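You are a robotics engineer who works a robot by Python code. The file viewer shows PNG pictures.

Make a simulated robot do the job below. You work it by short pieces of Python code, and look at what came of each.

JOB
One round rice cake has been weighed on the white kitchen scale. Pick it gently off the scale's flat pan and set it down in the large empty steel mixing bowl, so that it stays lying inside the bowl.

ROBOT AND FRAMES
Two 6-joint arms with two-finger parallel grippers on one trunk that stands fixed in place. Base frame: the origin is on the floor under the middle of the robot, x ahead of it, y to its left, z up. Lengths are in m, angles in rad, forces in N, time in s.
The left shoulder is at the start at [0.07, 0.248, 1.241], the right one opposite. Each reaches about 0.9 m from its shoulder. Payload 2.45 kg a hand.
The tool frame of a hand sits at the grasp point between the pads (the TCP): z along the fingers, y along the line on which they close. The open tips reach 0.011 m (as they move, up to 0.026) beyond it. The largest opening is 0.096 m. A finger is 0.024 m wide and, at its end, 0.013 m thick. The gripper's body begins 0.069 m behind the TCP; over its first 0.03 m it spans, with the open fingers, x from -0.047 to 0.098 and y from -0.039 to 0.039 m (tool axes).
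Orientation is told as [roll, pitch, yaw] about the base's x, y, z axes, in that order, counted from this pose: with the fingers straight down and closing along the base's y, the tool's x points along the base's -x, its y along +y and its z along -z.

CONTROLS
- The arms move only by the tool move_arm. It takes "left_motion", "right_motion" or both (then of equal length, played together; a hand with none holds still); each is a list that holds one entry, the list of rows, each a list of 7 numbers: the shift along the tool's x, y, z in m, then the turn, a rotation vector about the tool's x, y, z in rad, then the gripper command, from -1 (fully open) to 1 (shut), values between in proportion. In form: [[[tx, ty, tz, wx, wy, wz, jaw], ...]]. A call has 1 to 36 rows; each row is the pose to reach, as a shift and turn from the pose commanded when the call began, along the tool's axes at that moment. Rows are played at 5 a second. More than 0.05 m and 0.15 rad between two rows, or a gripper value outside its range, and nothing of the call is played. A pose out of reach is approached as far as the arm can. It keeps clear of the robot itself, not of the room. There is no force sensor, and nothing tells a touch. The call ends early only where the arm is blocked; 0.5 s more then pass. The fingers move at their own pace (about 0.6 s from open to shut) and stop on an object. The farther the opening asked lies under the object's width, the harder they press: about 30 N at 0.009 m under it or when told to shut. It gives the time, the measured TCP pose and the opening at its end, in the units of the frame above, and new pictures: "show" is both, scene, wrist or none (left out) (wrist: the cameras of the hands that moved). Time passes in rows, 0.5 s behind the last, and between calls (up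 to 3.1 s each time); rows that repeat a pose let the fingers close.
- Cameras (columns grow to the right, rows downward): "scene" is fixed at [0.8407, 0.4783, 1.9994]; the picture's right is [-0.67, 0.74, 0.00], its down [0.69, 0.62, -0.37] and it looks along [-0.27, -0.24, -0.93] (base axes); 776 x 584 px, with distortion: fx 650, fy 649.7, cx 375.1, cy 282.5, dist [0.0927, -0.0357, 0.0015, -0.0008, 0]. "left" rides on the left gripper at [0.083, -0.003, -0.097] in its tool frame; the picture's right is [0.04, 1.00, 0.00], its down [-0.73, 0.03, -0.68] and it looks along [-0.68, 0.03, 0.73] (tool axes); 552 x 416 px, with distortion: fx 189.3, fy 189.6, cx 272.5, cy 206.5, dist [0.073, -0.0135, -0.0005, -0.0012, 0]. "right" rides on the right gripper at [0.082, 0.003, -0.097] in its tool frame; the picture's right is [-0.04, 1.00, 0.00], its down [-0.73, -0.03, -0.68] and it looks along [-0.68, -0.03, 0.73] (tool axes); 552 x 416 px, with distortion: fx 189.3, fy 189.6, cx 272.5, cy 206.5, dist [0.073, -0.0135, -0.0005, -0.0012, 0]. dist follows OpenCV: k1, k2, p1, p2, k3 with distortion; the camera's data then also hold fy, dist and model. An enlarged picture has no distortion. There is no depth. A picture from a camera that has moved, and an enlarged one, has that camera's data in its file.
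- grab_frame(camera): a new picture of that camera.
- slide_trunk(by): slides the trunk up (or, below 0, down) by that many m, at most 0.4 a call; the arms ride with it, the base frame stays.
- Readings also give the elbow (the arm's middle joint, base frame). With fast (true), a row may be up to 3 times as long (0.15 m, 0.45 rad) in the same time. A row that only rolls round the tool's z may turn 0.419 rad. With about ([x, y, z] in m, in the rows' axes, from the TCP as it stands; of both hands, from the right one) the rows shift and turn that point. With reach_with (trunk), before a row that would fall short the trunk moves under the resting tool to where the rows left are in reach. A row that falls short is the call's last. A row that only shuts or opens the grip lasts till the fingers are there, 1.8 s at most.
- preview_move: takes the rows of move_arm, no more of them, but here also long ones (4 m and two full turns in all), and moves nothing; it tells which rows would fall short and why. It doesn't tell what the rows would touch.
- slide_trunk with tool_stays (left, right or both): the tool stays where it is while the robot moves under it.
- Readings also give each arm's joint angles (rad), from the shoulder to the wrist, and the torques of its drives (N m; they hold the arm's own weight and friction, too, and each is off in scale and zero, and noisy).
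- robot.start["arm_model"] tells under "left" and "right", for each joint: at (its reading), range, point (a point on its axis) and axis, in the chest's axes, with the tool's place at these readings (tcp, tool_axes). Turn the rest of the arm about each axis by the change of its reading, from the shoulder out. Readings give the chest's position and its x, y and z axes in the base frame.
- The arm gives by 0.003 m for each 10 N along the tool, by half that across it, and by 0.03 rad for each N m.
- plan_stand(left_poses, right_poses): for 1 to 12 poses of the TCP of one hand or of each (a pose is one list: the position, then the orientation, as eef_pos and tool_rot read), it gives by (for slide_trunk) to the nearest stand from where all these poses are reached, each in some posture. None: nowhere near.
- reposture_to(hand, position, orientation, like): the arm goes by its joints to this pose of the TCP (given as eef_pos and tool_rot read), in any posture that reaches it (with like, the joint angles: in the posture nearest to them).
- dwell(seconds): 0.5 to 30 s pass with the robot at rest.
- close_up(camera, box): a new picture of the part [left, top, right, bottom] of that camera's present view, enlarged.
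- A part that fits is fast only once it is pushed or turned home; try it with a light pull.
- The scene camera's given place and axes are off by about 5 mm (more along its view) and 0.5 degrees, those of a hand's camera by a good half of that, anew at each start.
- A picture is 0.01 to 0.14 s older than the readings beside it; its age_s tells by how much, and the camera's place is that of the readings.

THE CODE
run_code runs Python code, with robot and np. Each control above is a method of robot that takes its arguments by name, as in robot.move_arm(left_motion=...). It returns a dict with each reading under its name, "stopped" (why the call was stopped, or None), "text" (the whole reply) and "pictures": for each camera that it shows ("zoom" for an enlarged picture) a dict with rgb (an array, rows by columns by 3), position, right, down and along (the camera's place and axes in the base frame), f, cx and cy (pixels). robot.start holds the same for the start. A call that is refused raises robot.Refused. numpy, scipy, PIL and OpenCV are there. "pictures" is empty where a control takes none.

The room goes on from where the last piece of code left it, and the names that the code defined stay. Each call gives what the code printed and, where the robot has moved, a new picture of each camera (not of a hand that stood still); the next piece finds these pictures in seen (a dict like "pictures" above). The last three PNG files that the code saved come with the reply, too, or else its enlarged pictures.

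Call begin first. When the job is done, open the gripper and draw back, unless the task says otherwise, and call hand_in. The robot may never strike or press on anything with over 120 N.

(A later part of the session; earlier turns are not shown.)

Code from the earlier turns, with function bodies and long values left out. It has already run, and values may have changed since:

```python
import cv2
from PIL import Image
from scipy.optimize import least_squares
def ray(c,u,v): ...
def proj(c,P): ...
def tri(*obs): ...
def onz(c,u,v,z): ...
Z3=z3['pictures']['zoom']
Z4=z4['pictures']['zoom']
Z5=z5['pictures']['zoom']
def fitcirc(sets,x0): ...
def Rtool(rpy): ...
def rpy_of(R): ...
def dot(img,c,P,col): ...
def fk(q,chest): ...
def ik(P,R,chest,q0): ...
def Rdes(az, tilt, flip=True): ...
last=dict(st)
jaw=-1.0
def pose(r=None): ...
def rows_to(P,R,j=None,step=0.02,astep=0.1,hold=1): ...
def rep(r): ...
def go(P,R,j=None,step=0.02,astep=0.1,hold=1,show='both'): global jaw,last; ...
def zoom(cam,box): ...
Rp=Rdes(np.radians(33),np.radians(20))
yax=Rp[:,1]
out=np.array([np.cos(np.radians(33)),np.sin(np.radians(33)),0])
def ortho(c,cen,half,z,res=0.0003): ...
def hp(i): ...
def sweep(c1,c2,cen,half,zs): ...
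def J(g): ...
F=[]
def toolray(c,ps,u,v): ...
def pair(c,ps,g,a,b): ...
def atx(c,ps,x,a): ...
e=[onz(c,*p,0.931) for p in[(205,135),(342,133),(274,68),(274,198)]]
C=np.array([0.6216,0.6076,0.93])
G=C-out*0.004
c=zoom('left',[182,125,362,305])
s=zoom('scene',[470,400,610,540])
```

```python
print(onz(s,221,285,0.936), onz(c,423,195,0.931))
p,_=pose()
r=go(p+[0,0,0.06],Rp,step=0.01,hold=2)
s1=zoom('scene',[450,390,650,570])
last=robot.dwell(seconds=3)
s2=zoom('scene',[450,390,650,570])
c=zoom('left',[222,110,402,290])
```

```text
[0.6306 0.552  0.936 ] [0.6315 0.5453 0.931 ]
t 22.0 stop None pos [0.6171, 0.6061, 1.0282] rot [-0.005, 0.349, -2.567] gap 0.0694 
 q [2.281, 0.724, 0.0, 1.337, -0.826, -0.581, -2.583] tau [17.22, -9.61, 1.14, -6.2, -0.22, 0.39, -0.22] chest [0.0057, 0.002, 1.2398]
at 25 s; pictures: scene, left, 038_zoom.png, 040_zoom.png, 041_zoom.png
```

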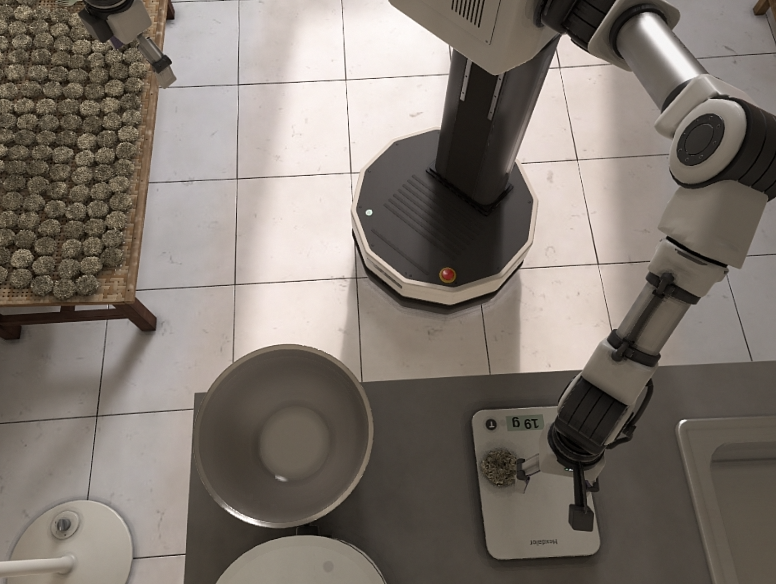

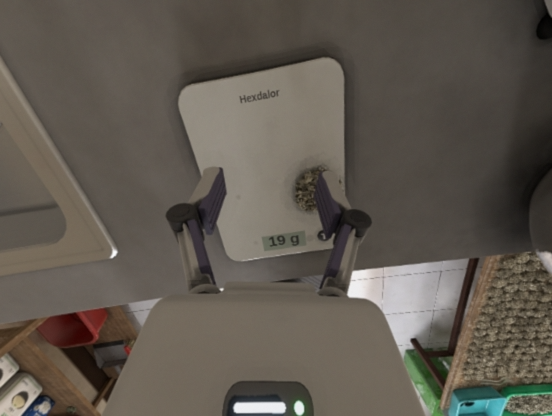

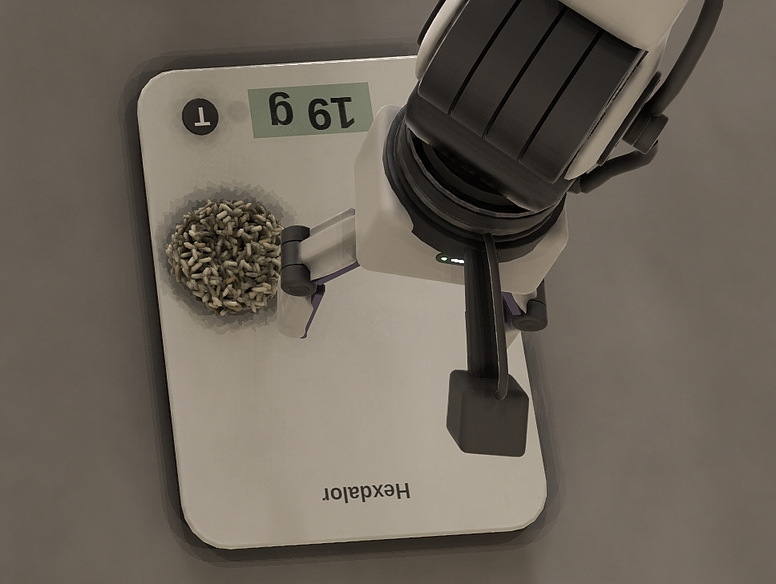

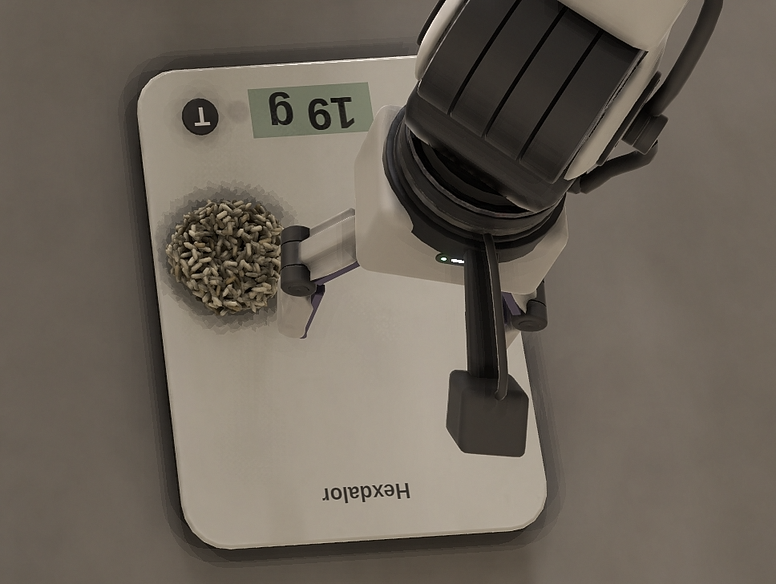

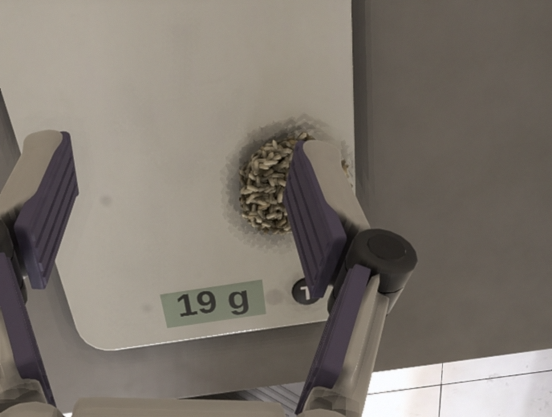

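```python
C=np.array([0.629,0.546,0.93])
G=C-out*0.004;G[2]=0.950
r=go(G+[0,0,0.055],Rp,step=0.015,hold=2)
c=zoom('left',[182,110,362,290])
o=ortho(c,C,0.05,0.932,res=0.0002)
cv2.line(o,(250,0),(250,499),(255,0,0),1);cv2.line(o,(0,250),(499,250),(255,0,0),1)
Image.fromarray(o).save('o.png')
```

```text
t 26.7 stop None pos [0.6268, 0.5429, 1.0046] rot [0.003, 0.35, -2.564] gap 0.0694 
 q [2.246, 0.618, 0.0, 1.461, -0.901, -0.478, -2.365] tau [18.96, -7.99, 1.64, -5.21, -0.19, 0.28, -0.29] chest [0.0059, 0.002, 1.2398]
at 27 s; pictures: scene, left, o.png
```

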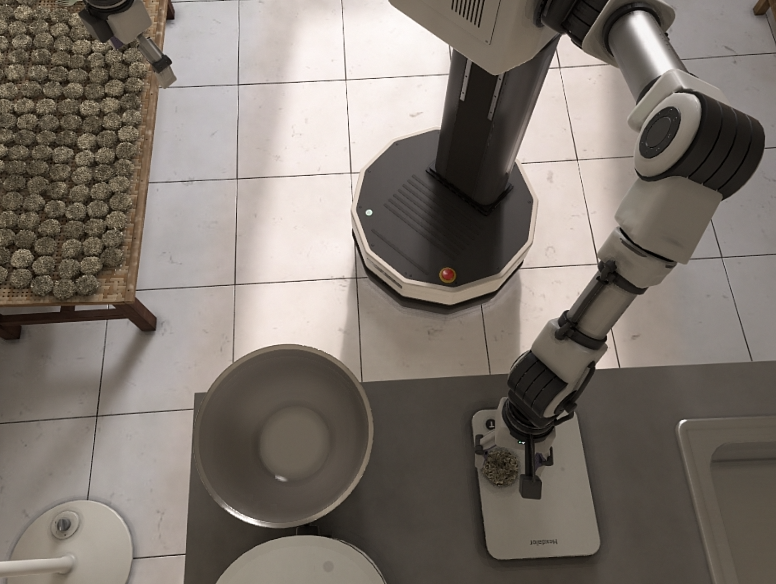

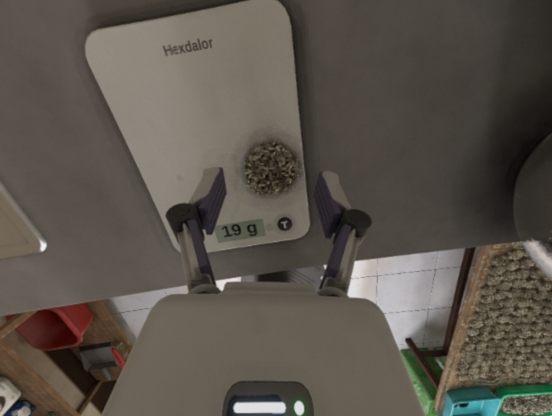

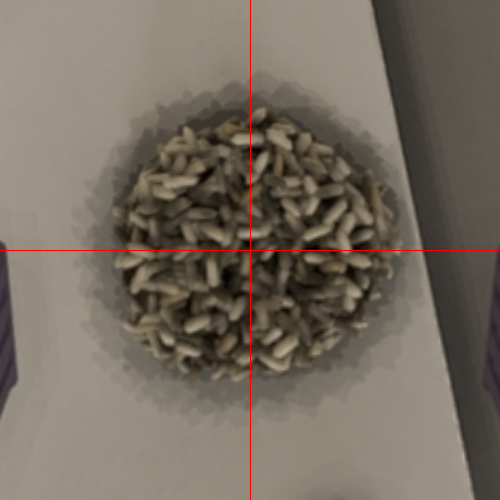

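```python
C=C+yax*0.002+out*0.001
G=C-out*0.004;G[2]=0.950
print(G)
r=go(G+[0,0,0.016],Rp,j=J(0.074),step=0.008,hold=2)
c=zoom('left',[182,125,362,305])
s=zoom('scene',[440,400,580,540])
```

```text
[0.6276 0.5427 0.95  ]
t 28.1 stop None pos [0.6259, 0.5442, 0.9672] rot [0.001, 0.346, -2.562] gap 0.0737 
 q [2.155, 0.607, 0.0, 1.436, -0.897, -0.407, -2.349] tau [19.51, -6.53, 0.47, -4.6, -0.32, 0.34, -0.19] chest [0.006, 0.0019, 1.2398]
at 28 s; pictures: scene, left, 047_zoom.png, 048_zoom.png
```

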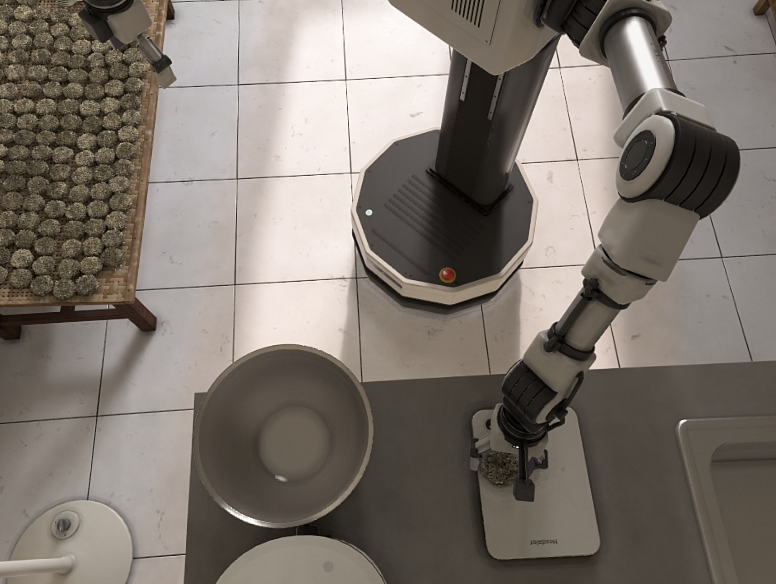

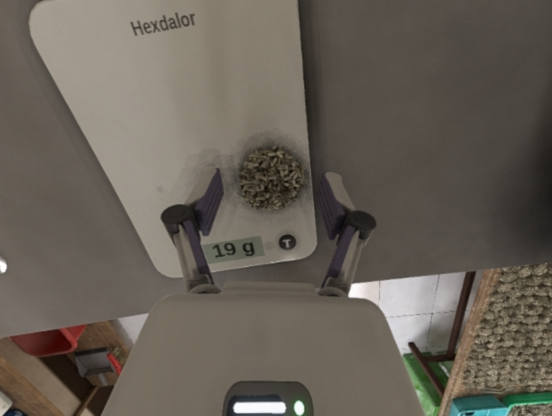

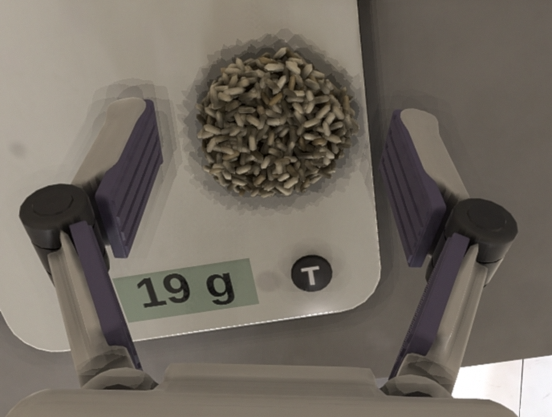

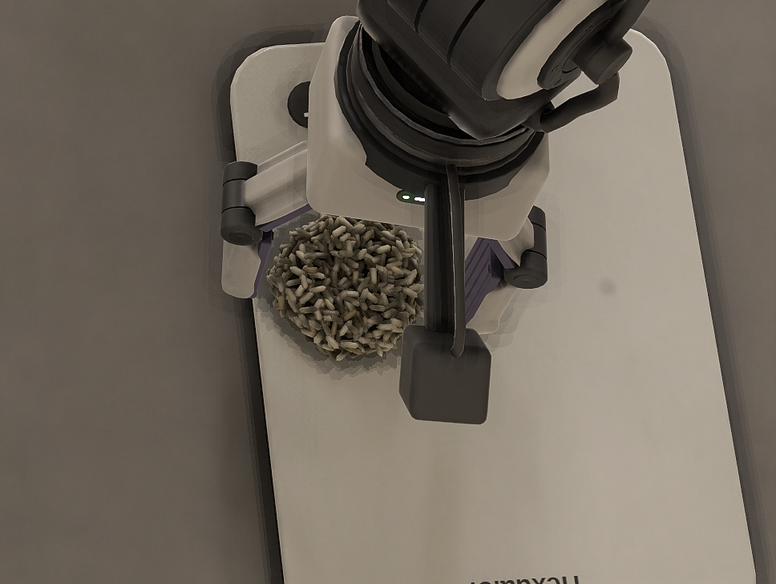

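```python
r=go(G+[0,0,0.0005],Rp,step=0.004,hold=2)
c=zoom('left',[182,125,362,305])
s=zoom('scene',[440,400,580,540])
```

```text
t 29.6 stop None pos [0.628, 0.5414, 0.9501] rot [0.001, 0.346, -2.562] gap 0.0737 
 q [2.11, 0.595, 0.0, 1.415, -0.876, -0.379, -2.354] tau [19.58, -5.99, 0.99, -4.3, -0.29, 0.39, -0.18] chest [0.006, 0.0017, 1.2398]
at 30 s; pictures: scene, left, 051_zoom.png, 052_zoom.png
```

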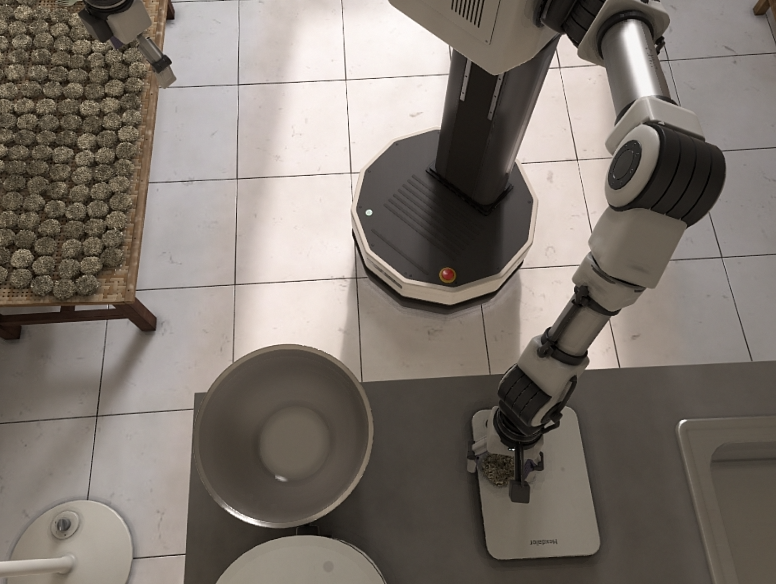

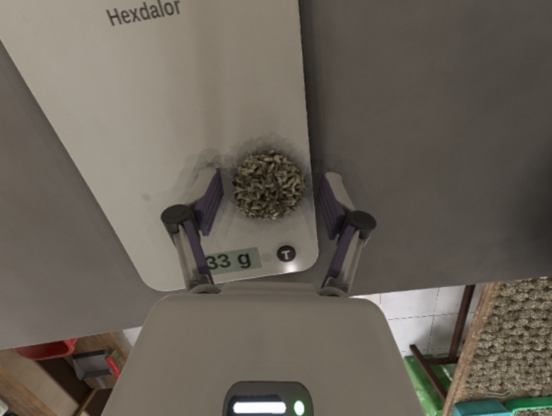

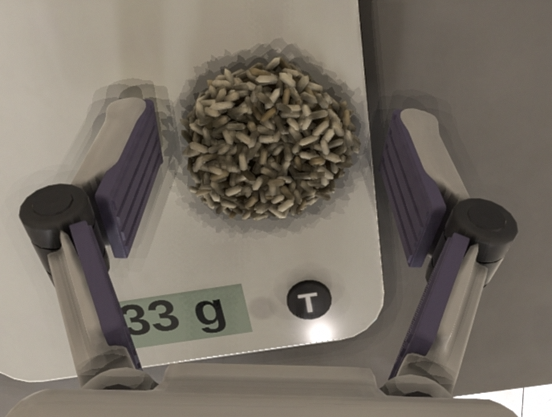

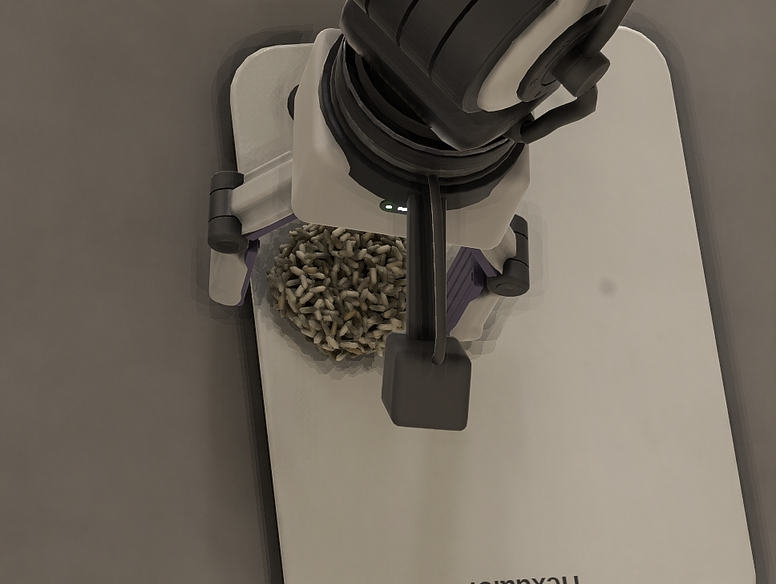

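```python
def rel(d,j=None,n=2,hold=2,show='both',jfirst=False):
    global last,jaw
    p0,r0=pose();dt=r0.T@np.array(d,float)
    j1=jaw if j is None else j
    rows=[[*(dt*k/n),0,0,0,jaw] for k in range(1,n+1)]
    if j is not None:
        m=int(max(1,abs(j1-jaw)*0.048//0.0035))
        rows+=[[*dt,0,0,0,jaw+(j1-jaw)*k/m] for k in range(1,m+1)]
    rows+=[rows[-1]]*hold
    jaw=j1
    last=robot.move_arm(left_motion=[[[float(x) for x in r] for r in rows]],show=show);rep(last);return last
rel([0,0,0.004]-yax*0.0005,j=J(0.064),hold=4)
c=zoom('left',[182,125,362,305])
s=zoom('scene',[440,400,580,540])
```

```text
t 32.1 stop None pos [0.6282, 0.5418, 0.9548] rot [-0.005, 0.343, -2.565] gap 0.0635 
 q [2.119, 0.593, 0.0, 1.415, -0.873, -0.394, -2.361] tau [18.91, -6.48, 1.47, -4.69, -0.33, 0.27, -0.18] chest [0.006, 0.0017, 1.2398]
at 32 s; pictures: scene, left, 055_zoom.png, 056_zoom.png
```

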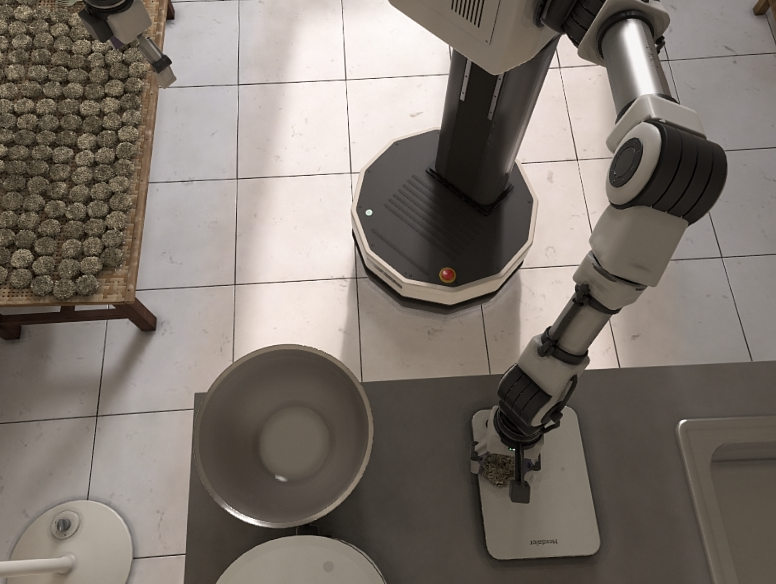

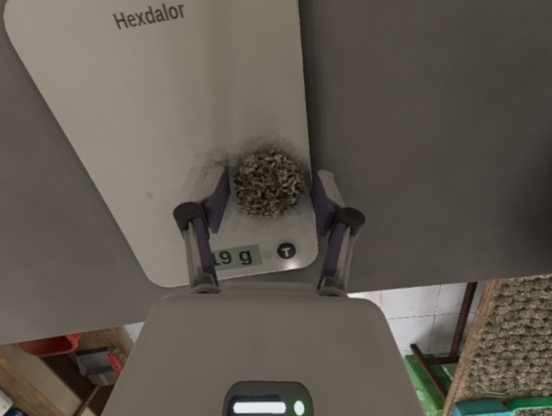

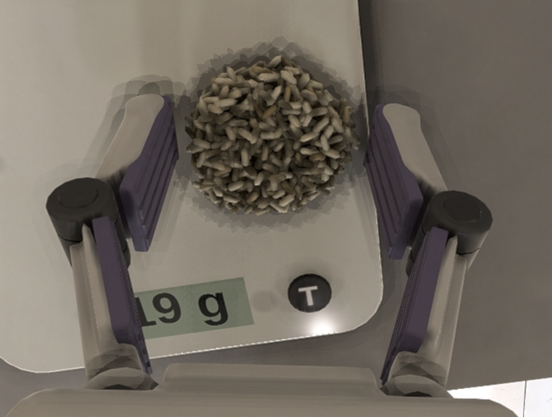

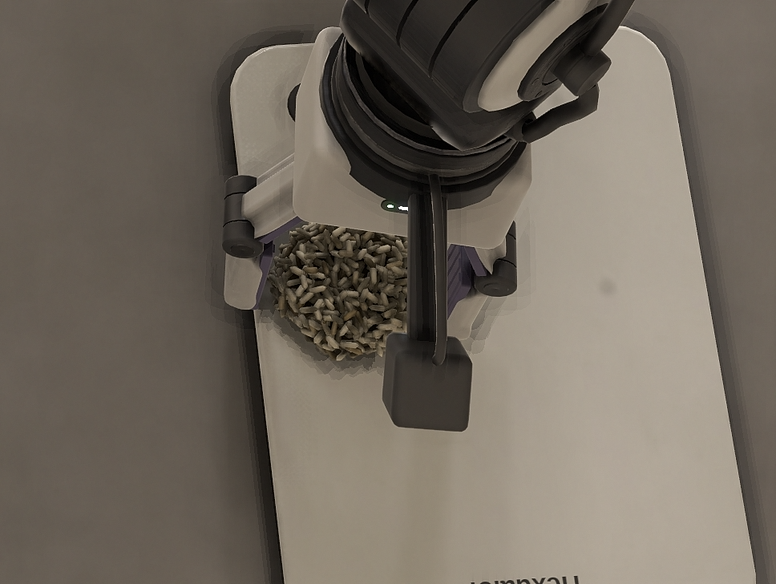

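```python
for g in (0.060,0.0565,0.053):
    rel([0,0,0],j=J(g),n=1,hold=3)
    c=zoom('left',[197,135,347,285])
```

```text
t 33.2 stop None pos [0.6285, 0.5416, 0.9553] rot [-0.004, 0.35, -2.568] gap 0.0595 
 q [2.121, 0.593, 0.0, 1.421, -0.897, -0.387, -2.339] tau [19.48, -6.02, 1.57, -4.78, -0.31, 0.29, -0.16] chest [0.006, 0.0018, 1.2398]
t 34.3 stop None pos [0.6289, 0.5414, 0.9539] rot [-0.006, 0.35, -2.568] gap 0.057 
 q [2.119, 0.592, 0.0, 1.417, -0.888, -0.389, -2.346] tau [19.29, -6.2, 1.61, -5.01, -0.17, 0.33, -0.18] chest [0.006, 0.0018, 1.2398]
t 35.4 stop None pos [0.6289, 0.5422, 0.9557] rot [-0.003, 0.346, -2.566] gap 0.0534 
 q [2.121, 0.593, 0.0, 1.419, -0.888, -0.389, -2.347] tau [19.23, -6.43, 1.47, -4.9, -0.13, 0.3, -0.29] chest [0.006, 0.0018, 1.2398]
at 35 s; pictures: scene, left, 059_zoom.png, 061_zoom.png, 063_zoom.png
```

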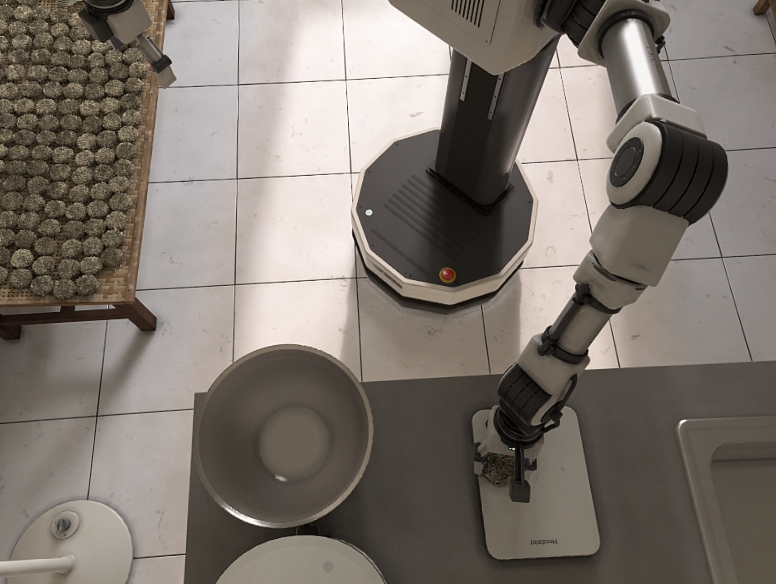

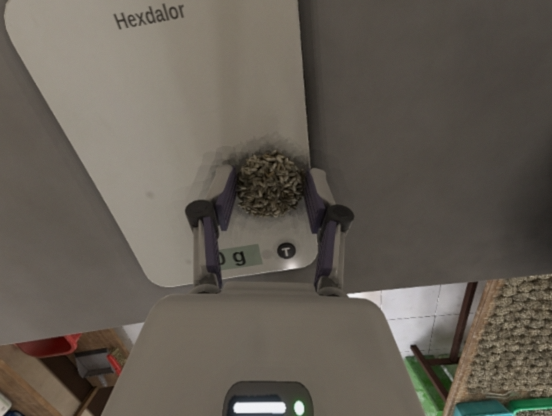

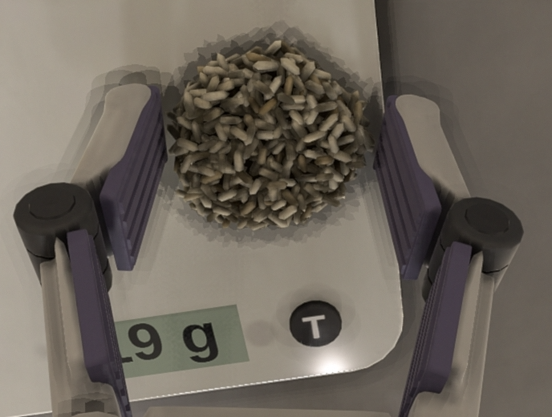

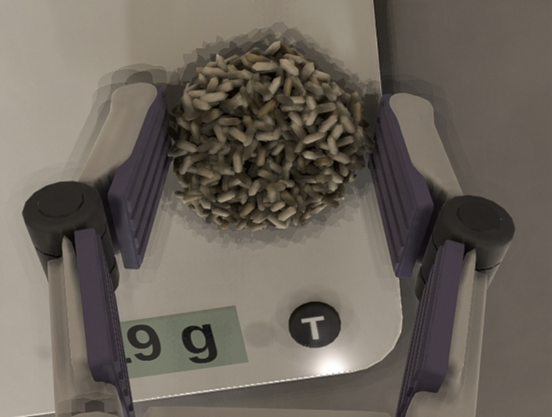

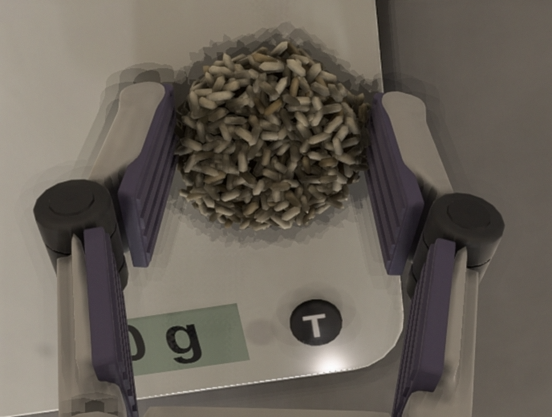

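```python
c0=c
rel([0,0,0.015],n=5,hold=2)
c1=zoom('left',[197,135,347,285])
last=robot.dwell(seconds=3);rep(last)
c2=zoom('left',[197,135,347,285])
s=zoom('scene',[440,400,580,540])
def shift(a,b):
    t=hp(a['rgb'])[80:190,215:325];m=cv2.matchTemplate(hp(b['rgb']),t,cv2.TM_CCOEFF_NORMED)
    k=np.unravel_index(m.argmax(),m.shape);return round(float(m.max()),2),int(k[0]-80),int(k[1]-215)
print(shift(c0,c1),shift(c0,c2))
```

```text
t 36.9 stop None pos [0.6273, 0.5415, 0.9698] rot [-0.005, 0.346, -2.567] gap 0.0534 
 q [2.154, 0.599, 0.0, 1.428, -0.885, -0.417, -2.358] tau [19.39, -6.76, 1.29, -5.25, -0.16, 0.35, -0.31] chest [0.006, 0.0018, 1.2398]
t 39.9 stop None pos [0.6274, 0.5415, 0.9697] rot [-0.005, 0.346, -2.567] gap 0.0534 
 q [2.154, 0.597, 0.0, 1.428, -0.885, -0.417, -2.358] tau [19.37, -6.62, 1.23, -5.01, -0.19, 0.42, -0.33] chest [0.006, 0.0018, 1.2398]
(1.0, 0, 0) (1.0, 0, 0)
at 40 s; pictures: scene, left, 066_zoom.png, 068_zoom.png, 069_zoom.png
```

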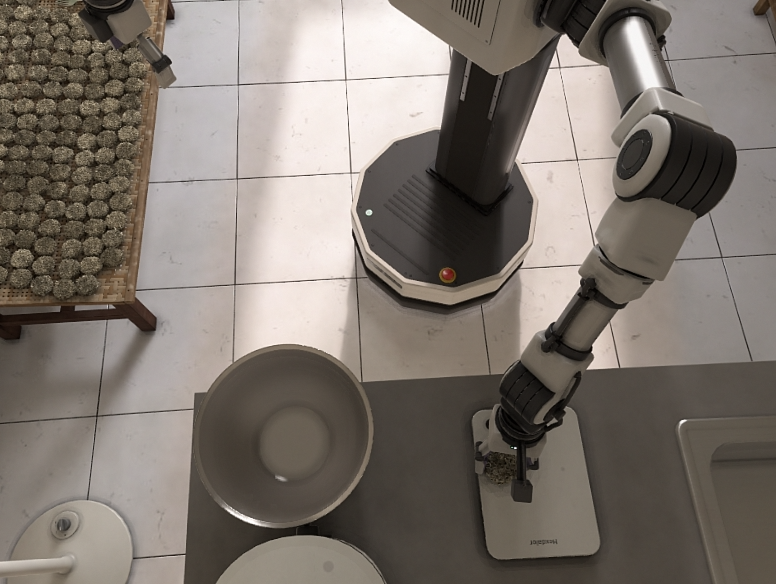

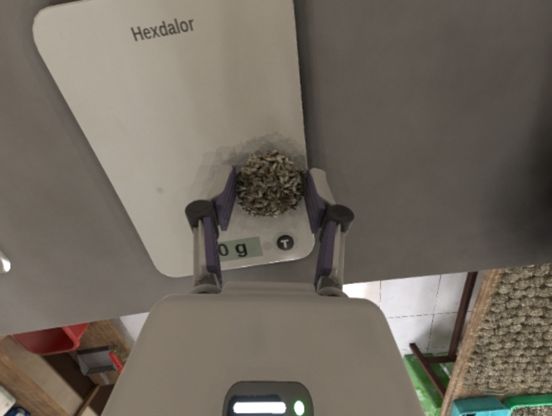

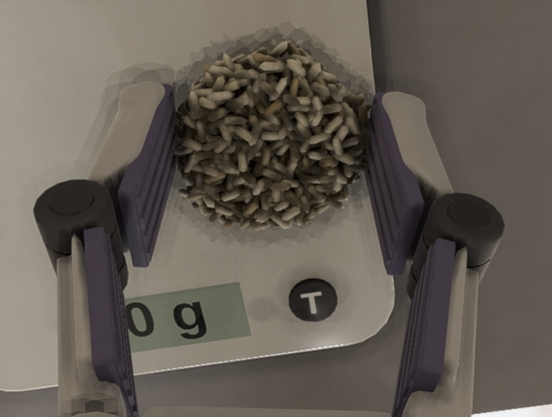

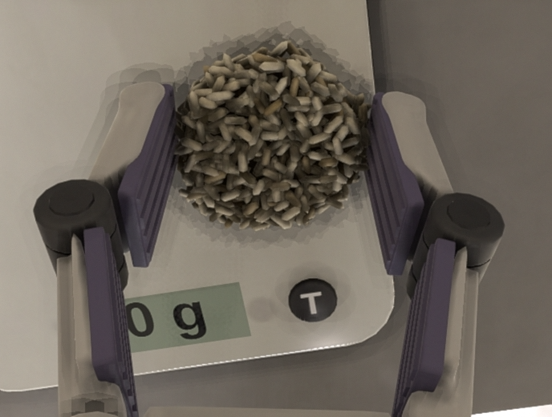

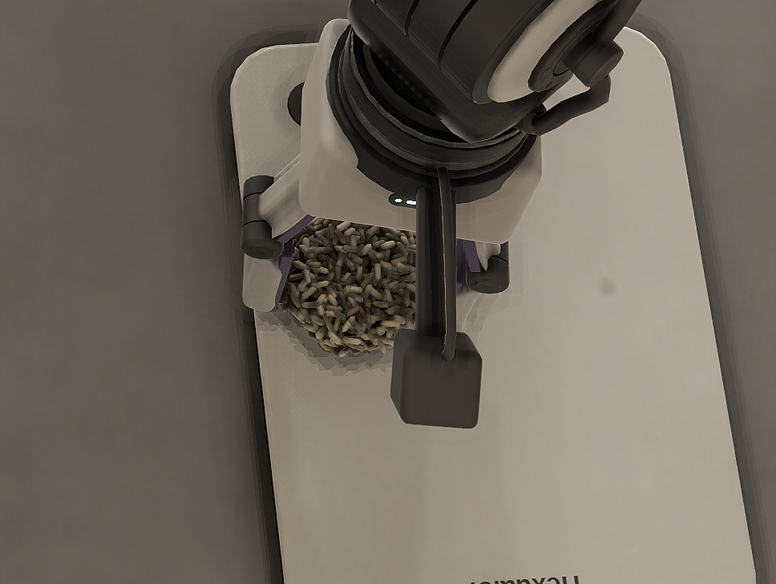

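```python
p,_=pose()
go([p[0],p[1],1.135],Rp,step=0.012,hold=1)
last=robot.slide_trunk(by=-0.035);rep(last)
c1=zoom('left',[197,135,347,285]);print(shift(c0,c1))
azb=np.radians(16)
Rb=Rdes(azb,np.radians(20));outb=np.array([np.cos(azb),np.sin(azb),0])
ch=np.array(last['chest position'])
for P in([0.79,0.272,1.10],[0.81,0.273,1.0],[0.81,0.273,0.935]):
    print(ik(np.array(P),Rb,ch+[0.0045,0.0025,-0.005],[1.8,0.1,0,0.6,0,-1,-2.8]))
    print(robot.preview_move(left_motion=[rows_to(P,Rb,step=0.02)])['text'])
```

```text
t 43.3 stop None pos [0.628, 0.5414, 1.1356] rot [0.004, 0.348, -2.564] gap 0.0534 
 q [2.484, 0.599, 0.0, 1.421, -0.773, -0.733, -2.513] tau [16.43, -10.52, 1.02, -6.0, -0.37, 0.45, -0.23] chest [0.0059, 0.0018, 1.2398]
t 44.4 stop None pos [0.6272, 0.5408, 1.1004] rot [0.007, 0.349, -2.563] gap 0.0534 
 q [2.484, 0.599, 0.0, 1.424, -0.778, -0.731, -2.51] tau [16.84, -9.71, 1.16, -6.36, -0.19, 0.5, -0.24] chest [0.0045, 0.0028, 1.2067]
(0.98, 0, 0)
(array([ 2.0826, -0.0016,  0.    ,  0.8287, -0.1179, -0.9247, -2.8056]), np.float64(4.8292085357123046e-09))
every row is in reach
(array([ 1.867 , -0.    ,  0.    ,  0.6895, -0.1259, -0.8488, -2.795 ]), np.float64(2.4339060401208673e-09))
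every row is in reach
(array([ 1.7485, -0.    ,  0.    ,  0.6415, -0.1345, -0.7789, -2.7824]), np.float64(3.535101465774195e-09))
every row is in reach
at 45 s; pictures: scene, right, left, 073_zoom.png
```

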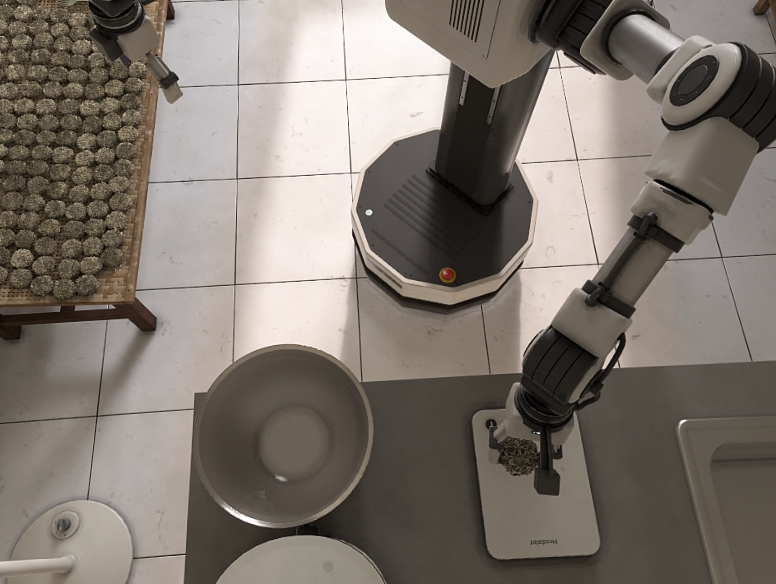

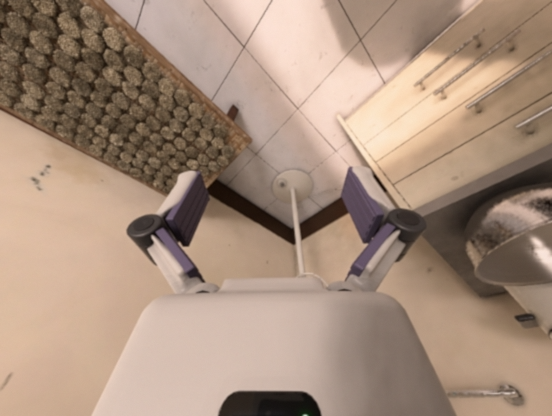

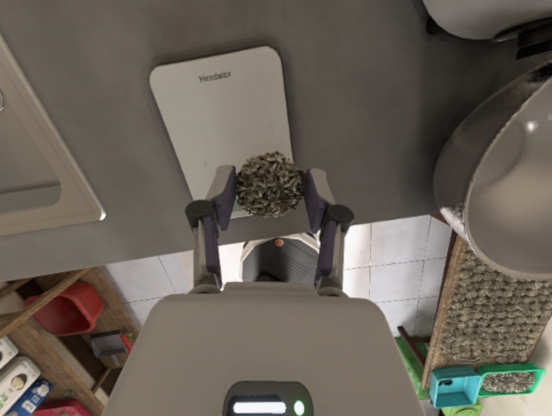

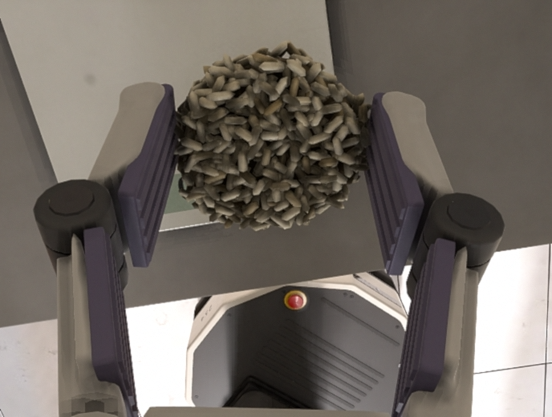

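```python
W=[]
Rm=Rdes(np.radians(24),np.radians(20))
go([0.72,0.39,1.10],Rm,step=0.012,hold=2)
W.append(zoom('left',[250,60,490,280]))
go([0.79,0.272,1.10],Rb,step=0.012,hold=2)
W.append(zoom('left',[140,50,410,270]))
c1=zoom('left',[197,135,347,285]);print(shift(c0,c1))
```

```text
t 49.1 stop None pos [0.7195, 0.3911, 1.0988] rot [-0.005, 0.353, -2.729] gap 0.0534 
 q [2.292, 0.225, 0.0, 1.237, -0.347, -0.719, -2.698] tau [21.97, -3.46, 0.88, -7.42, -0.3, 0.45, -0.28] chest [0.0052, 0.0012, 1.2066]
t 52.1 stop None pos [0.7912, 0.2713, 1.1004] rot [-0.003, 0.345, -2.865] gap 0.0534 
 q [2.086, 0.005, 0.0, 0.826, -0.12, -0.927, -2.813] tau [24.33, -0.17, 1.8, -7.69, -0.07, 0.5, -0.21] chest [0.0053, 0.0007, 1.2066]
(0.95, 1, 0)
at 52 s; pictures: scene, left, 079_zoom.png, 081_zoom.png, 082_zoom.png
```

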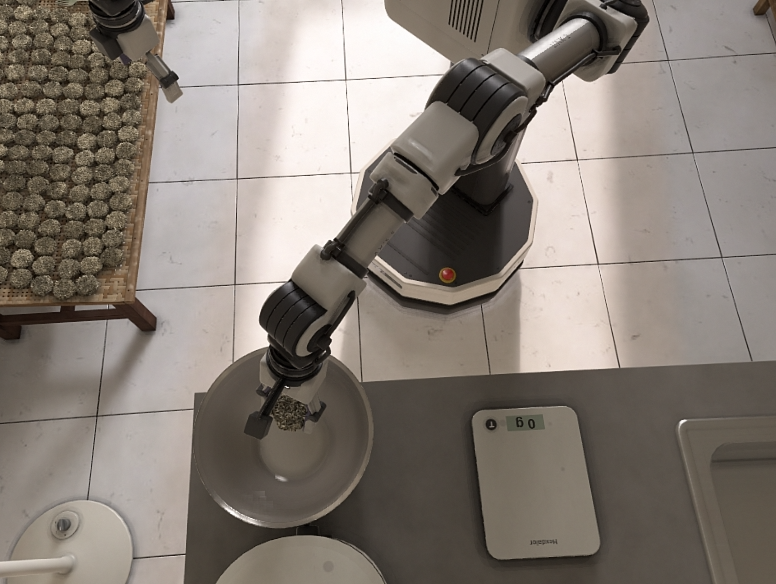

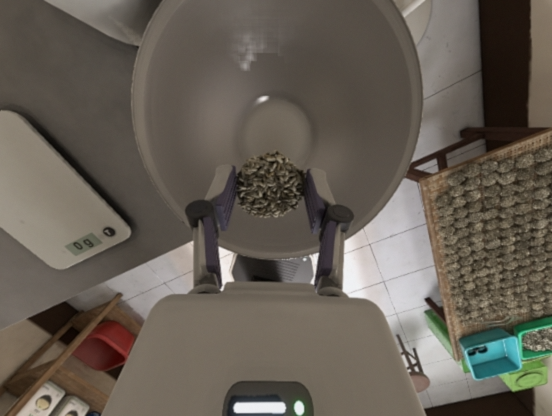

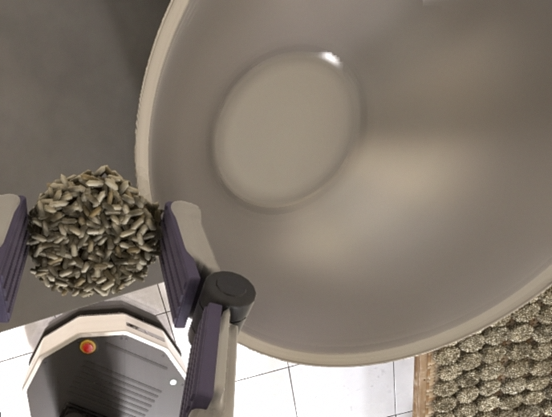

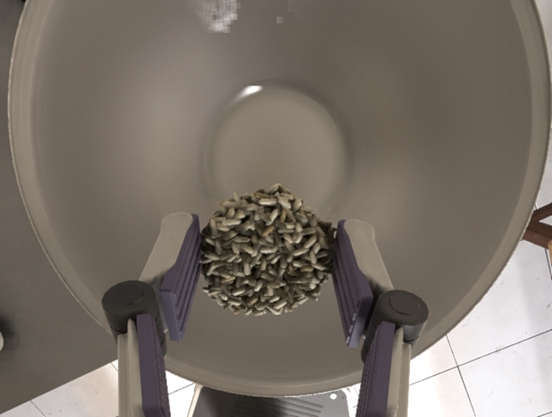

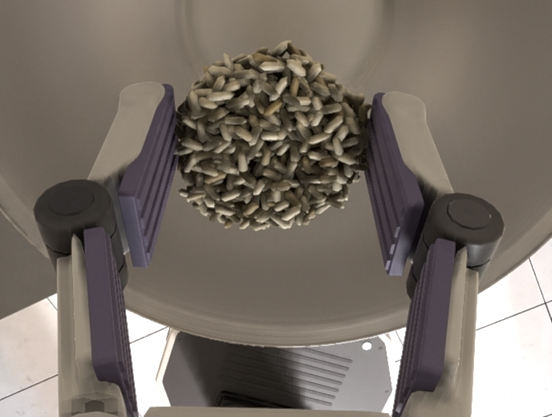

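```python
r0=[(170,3),(135,140),(139,190),(340,366),(260,352),(416,355),(548,285)]
r1=[(9,100),(22,8),(35,235),(100,325),(270,396),(200,385),(460,320),(530,218),(551,110),(540,10)]
print('rim',fitcirc([(W[0],r0),(W[1],r1)],[0.82,0.277,1.03,0.13]))
f0=[(212,145),(265,211),(363,108),(310,50),(240,75),(335,178)]
f1=[(204,160),(275,85),(348,158),(222,110),(328,108)]
print('floor',fitcirc([(W[0],f0),(W[1],f1)],[0.82,0.277,0.91,0.055]))
def enh(o):
    g=o.astype(np.float32).mean(2);g=cv2.GaussianBlur(g,(0,0),1.5)-cv2.GaussianBlur(g,(0,0),14)
    return np.clip(128+g*14,0,255).astype(np.uint8)
B=np.array([0.815,0.273,0.905])
ims=[enh(ortho(c,B,0.08,0.905,res=0.0004)) for c in (W[0],W[1],Z3)]
for i in ims:
    cv2.line(i,(200,0),(200,399),255,1);cv2.line(i,(0,200),(399,200),255,1)
Image.fromarray(np.hstack(ims)).save('o.png')
```

```text
rim (array([0.8163, 0.2744, 1.0312, 0.1286]), array([ 0.0002,  0.0004, -0.0005,  0.0002, -0.0003,  0.0007, -0.0004,
       -0.0006,  0.0003,  0.0002, -0.0001, -0.0003,  0.0004, -0.0005,
        0.0004, -0.0004,  0.0003]))
floor (array([0.8151, 0.2737, 0.911 , 0.0577]), array([-0.0008,  0.0016,  0.001 ,  0.0005,  0.0014, -0.0011, -0.001 ,
       -0.0004, -0.0007, -0.0002, -0.0003]))
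at 52 s; pictures: o.png
```

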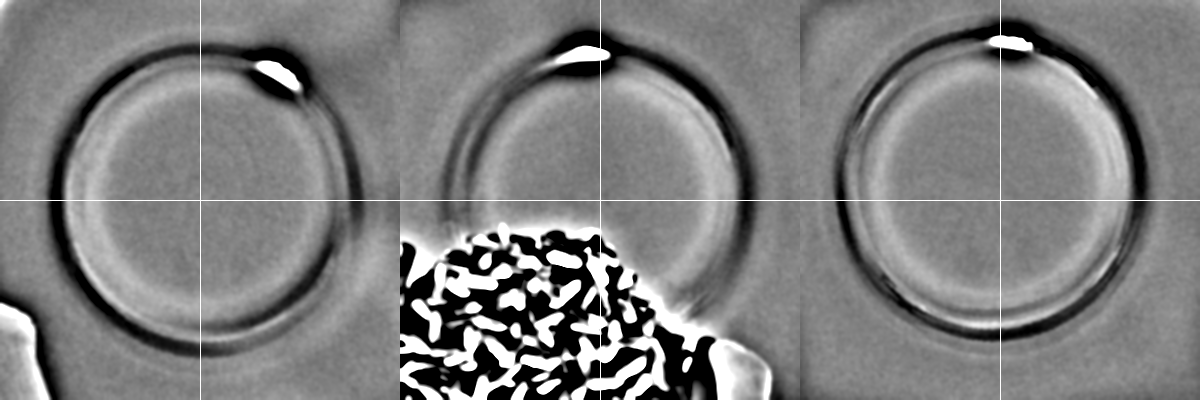

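```python
T=np.array([0.816,0.2742,0])-outb*0.005
go(T+[0,0,1.02],Rb,step=0.012,hold=1)
W.append(zoom('left',[172,80,372,240]))
go(T+[0,0,0.97],Rb,step=0.008,hold=2)
W.append(zoom('left',[172,90,372,260]))
s=zoom('scene',[170,320,410,560])
```

```text
t 54.2 stop None pos [0.8124, 0.2735, 1.0189] rot [0.006, 0.347, -2.862] gap 0.0534 
 q [1.895, 0.01, 0.0, 0.682, -0.115, -0.876, -2.813] tau [25.31, -1.31, 1.39, -7.86, -0.19, 0.41, -0.26] chest [0.0047, 0.0, 1.207]
t 56.3 stop None pos [0.8114, 0.2724, 0.9707] rot [0.001, 0.354, -2.857] gap 0.0534 
 q [1.827, 0.007, 0.0, 0.696, -0.136, -0.791, -2.782] tau [25.93, -0.13, 1.01, -6.89, -0.27, 0.47, -0.19] chest [0.0049, 0.0001, 1.207]
at 56 s; pictures: scene, left, 085_zoom.png, 087_zoom.png, 088_zoom.png
```

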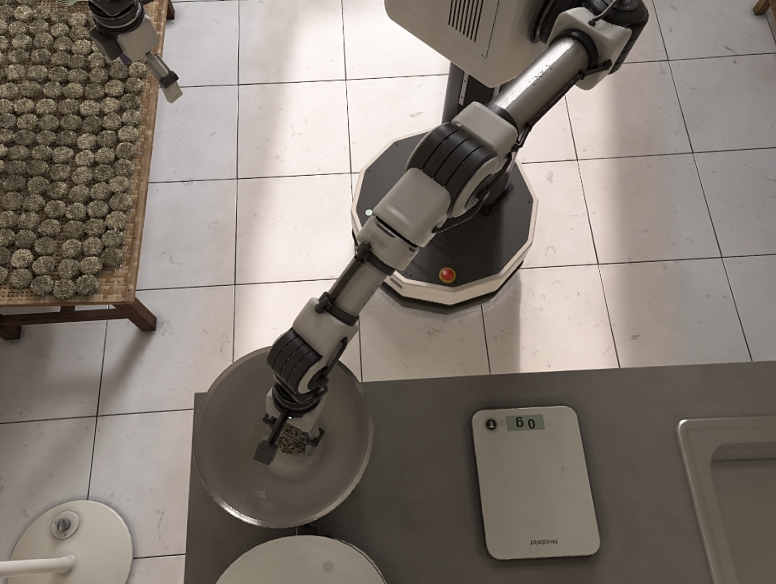

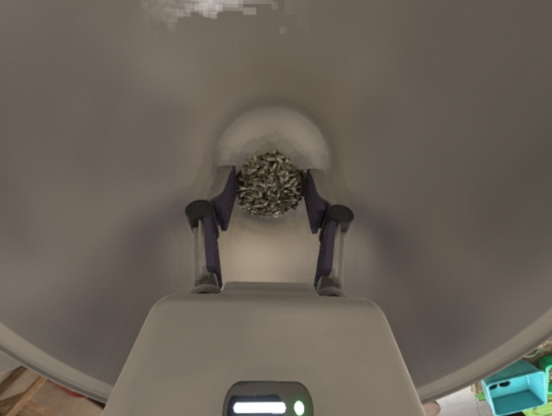

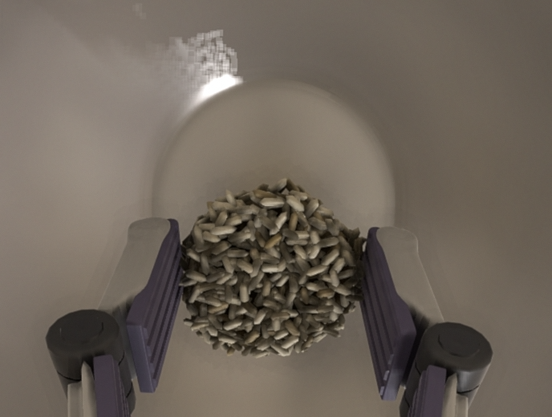

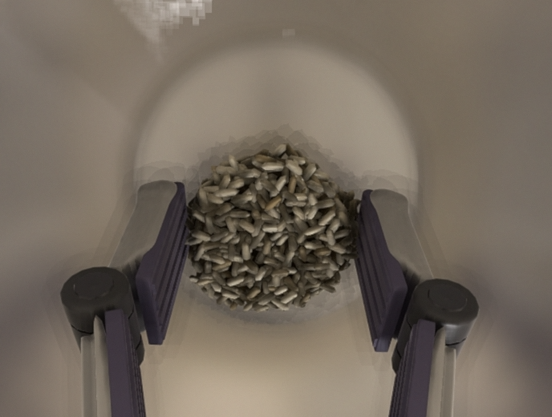

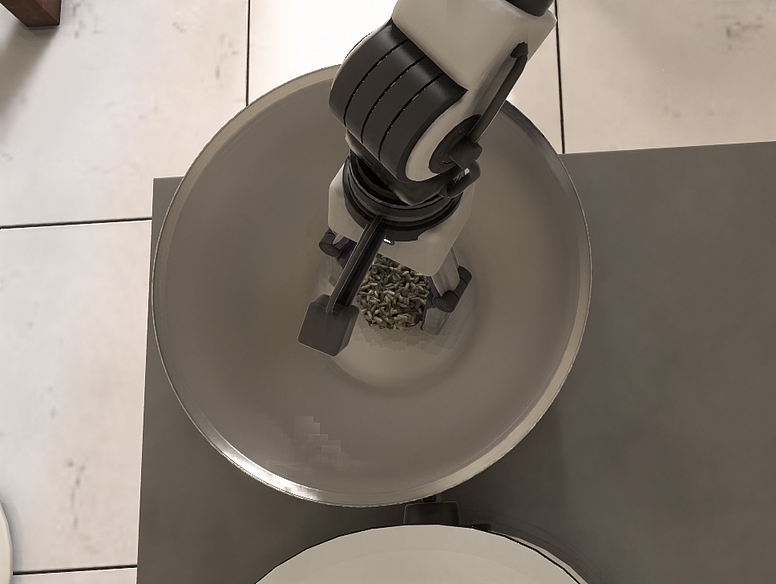

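```python
print(tri((Z3,174,162),(Z4,91,137)),tri((Z3,174,162),(Z5,243,138)))
f2=[(153,205),(396,200),(280,80),(185,118),(360,110)]
f3=[(133,175),(419,175),(278,38),(170,80),(385,80)]
print('floor',fitcirc([(W[0],f0),(W[1],f1),(W[2],f2),(W[3],f3)],[0.82,0.277,0.91,0.055]))
go(T+[0,0,0.948],Rb,step=0.004,hold=2)
c1=zoom('left',[197,135,347,285]);print(shift(c0,c1))
s=zoom('scene',[235,385,355,495])
```

```text
(array([0.8709, 0.0959, 0.904 ]), [0.0008, 0.0008]) (array([0.8685, 0.0924, 0.8842]), [0.0038, 0.0038])
floor (array([0.8151, 0.273 , 0.9091, 0.057 ]), array([-0.0001,  0.0024,  0.0024,  0.0019,  0.0025,  0.0001,  0.0007,
        0.0008, -0.0002,  0.0014,  0.0004, -0.0034, -0.0013, -0.0012,
       -0.0017,  0.0006, -0.0012, -0.0031, -0.0011,  0.0004, -0.0003]))
t 58.1 stop None pos [0.81, 0.2739, 0.9472] rot [0.001, 0.351, -2.863] gap 0.0534 
 q [1.787, 0.009, 0.0, 0.679, -0.134, -0.768, -2.791] tau [26.88, 0.2, 1.57, -7.53, -0.13, 0.41, -0.23] chest [0.0049, 0.0001, 1.207]
(0.94, 0, 0)
at 58 s; pictures: scene, left, 091_zoom.png, 092_zoom.png
```

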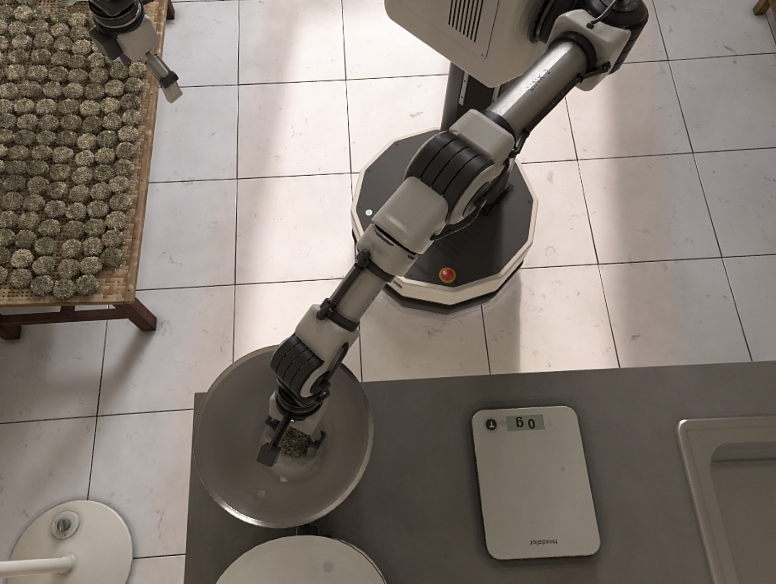

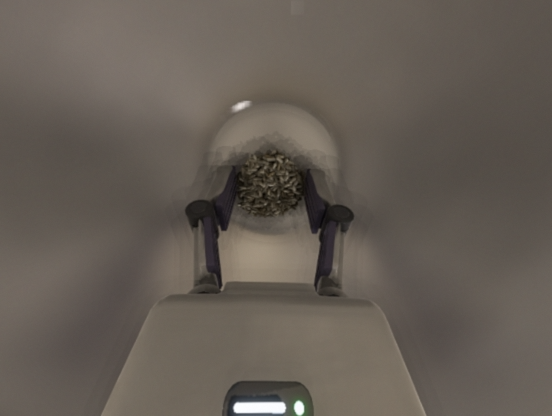

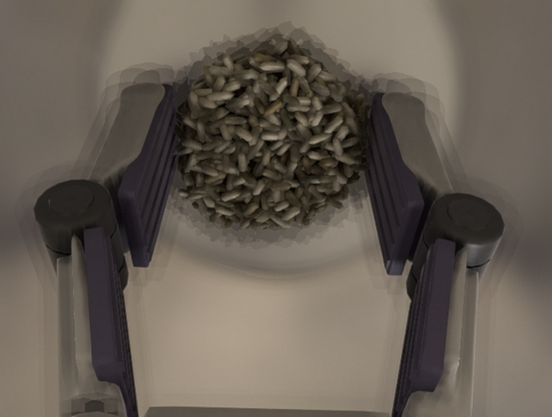

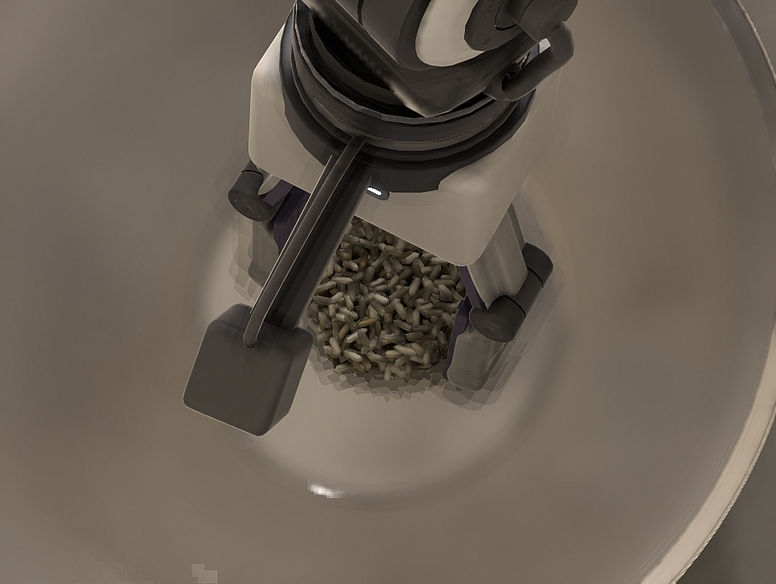

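```python
def sub(a,b):
    A_=hp(a['rgb'])[70:200,205:340];B_=hp(b['rgb'])[70:200,205:340]
    wm=np.eye(2,3,dtype=np.float32)
    cc,wm=cv2.findTransformECC(A_,B_,wm,cv2.MOTION_AFFINE,(3,60,1e-6),None,3)
    cen=np.array([67,65,1.]);return np.round(wm@cen-cen[:2],2),np.round(wm[1,1],4)
cref=c1;tau0=last['left_joint torques'][0]
for k in range(6):
    rel([0,0,-0.002],n=2,hold=1,show='none')
    c1=zoom('left',[197,135,347,285]);d,sc=sub(cref,c1);print('   cake shift',d,sc)
    if last['left_joint torques'][0]<tau0-2.0 or np.abs(d).max()>0.8 or abs(sc-1)>0.008 or last['stopped']: print('contact');break
```

```text
t 59.4 stop None pos [0.8103, 0.2734, 0.9455] rot [0.001, 0.351, -2.863] gap 0.0534 
 q [1.784, 0.009, 0.0, 0.679, -0.134, -0.764, -2.793] tau [26.46, 0.02, 0.34, -7.38, -0.29, 0.5, -0.25] chest [0.005, 0.0001, 1.207]
   cake shift [-0.   -0.02] 0.9998
t 60.2 stop None pos [0.81, 0.2742, 0.9446] rot [0.001, 0.351, -2.863] gap 0.0534 
 q [1.784, 0.009, 0.0, 0.682, -0.134, -0.759, -2.791] tau [25.91, -1.09, 0.89, -7.39, -0.21, 0.5, -0.15] chest [0.005, 0.0001, 1.207]
   cake shift [ 0.   -0.04] 0.9995
t 61.1 stop None pos [0.8087, 0.2729, 0.942] rot [0.001, 0.351, -2.863] gap 0.0534 
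 q [1.78, 0.009, 0.0, 0.686, -0.136, -0.756, -2.789] tau [26.67, 0.32, 1.19, -7.53, -0.28, 0.51, -0.22] chest [0.005, 0.0, 1.207]
   cake shift [-0.01 -0.08] 0.9997
t 61.8 stop None pos [0.8108, 0.2736, 0.9403] rot [0.001, 0.353, -2.863] gap 0.0534 
 q [1.773, 0.009, 0.0, 0.675, -0.136, -0.757, -2.791] tau [24.82, -0.29, 1.01, -6.76, -0.23, 0.54, -0.16] chest [0.005, 0.0001, 1.207]
   cake shift [ 0.14 -0.29] 1.0007
contact
at 62 s; pictures: scene, left, 097_zoom.png, 099_zoom.png, 101_zoom.png
```

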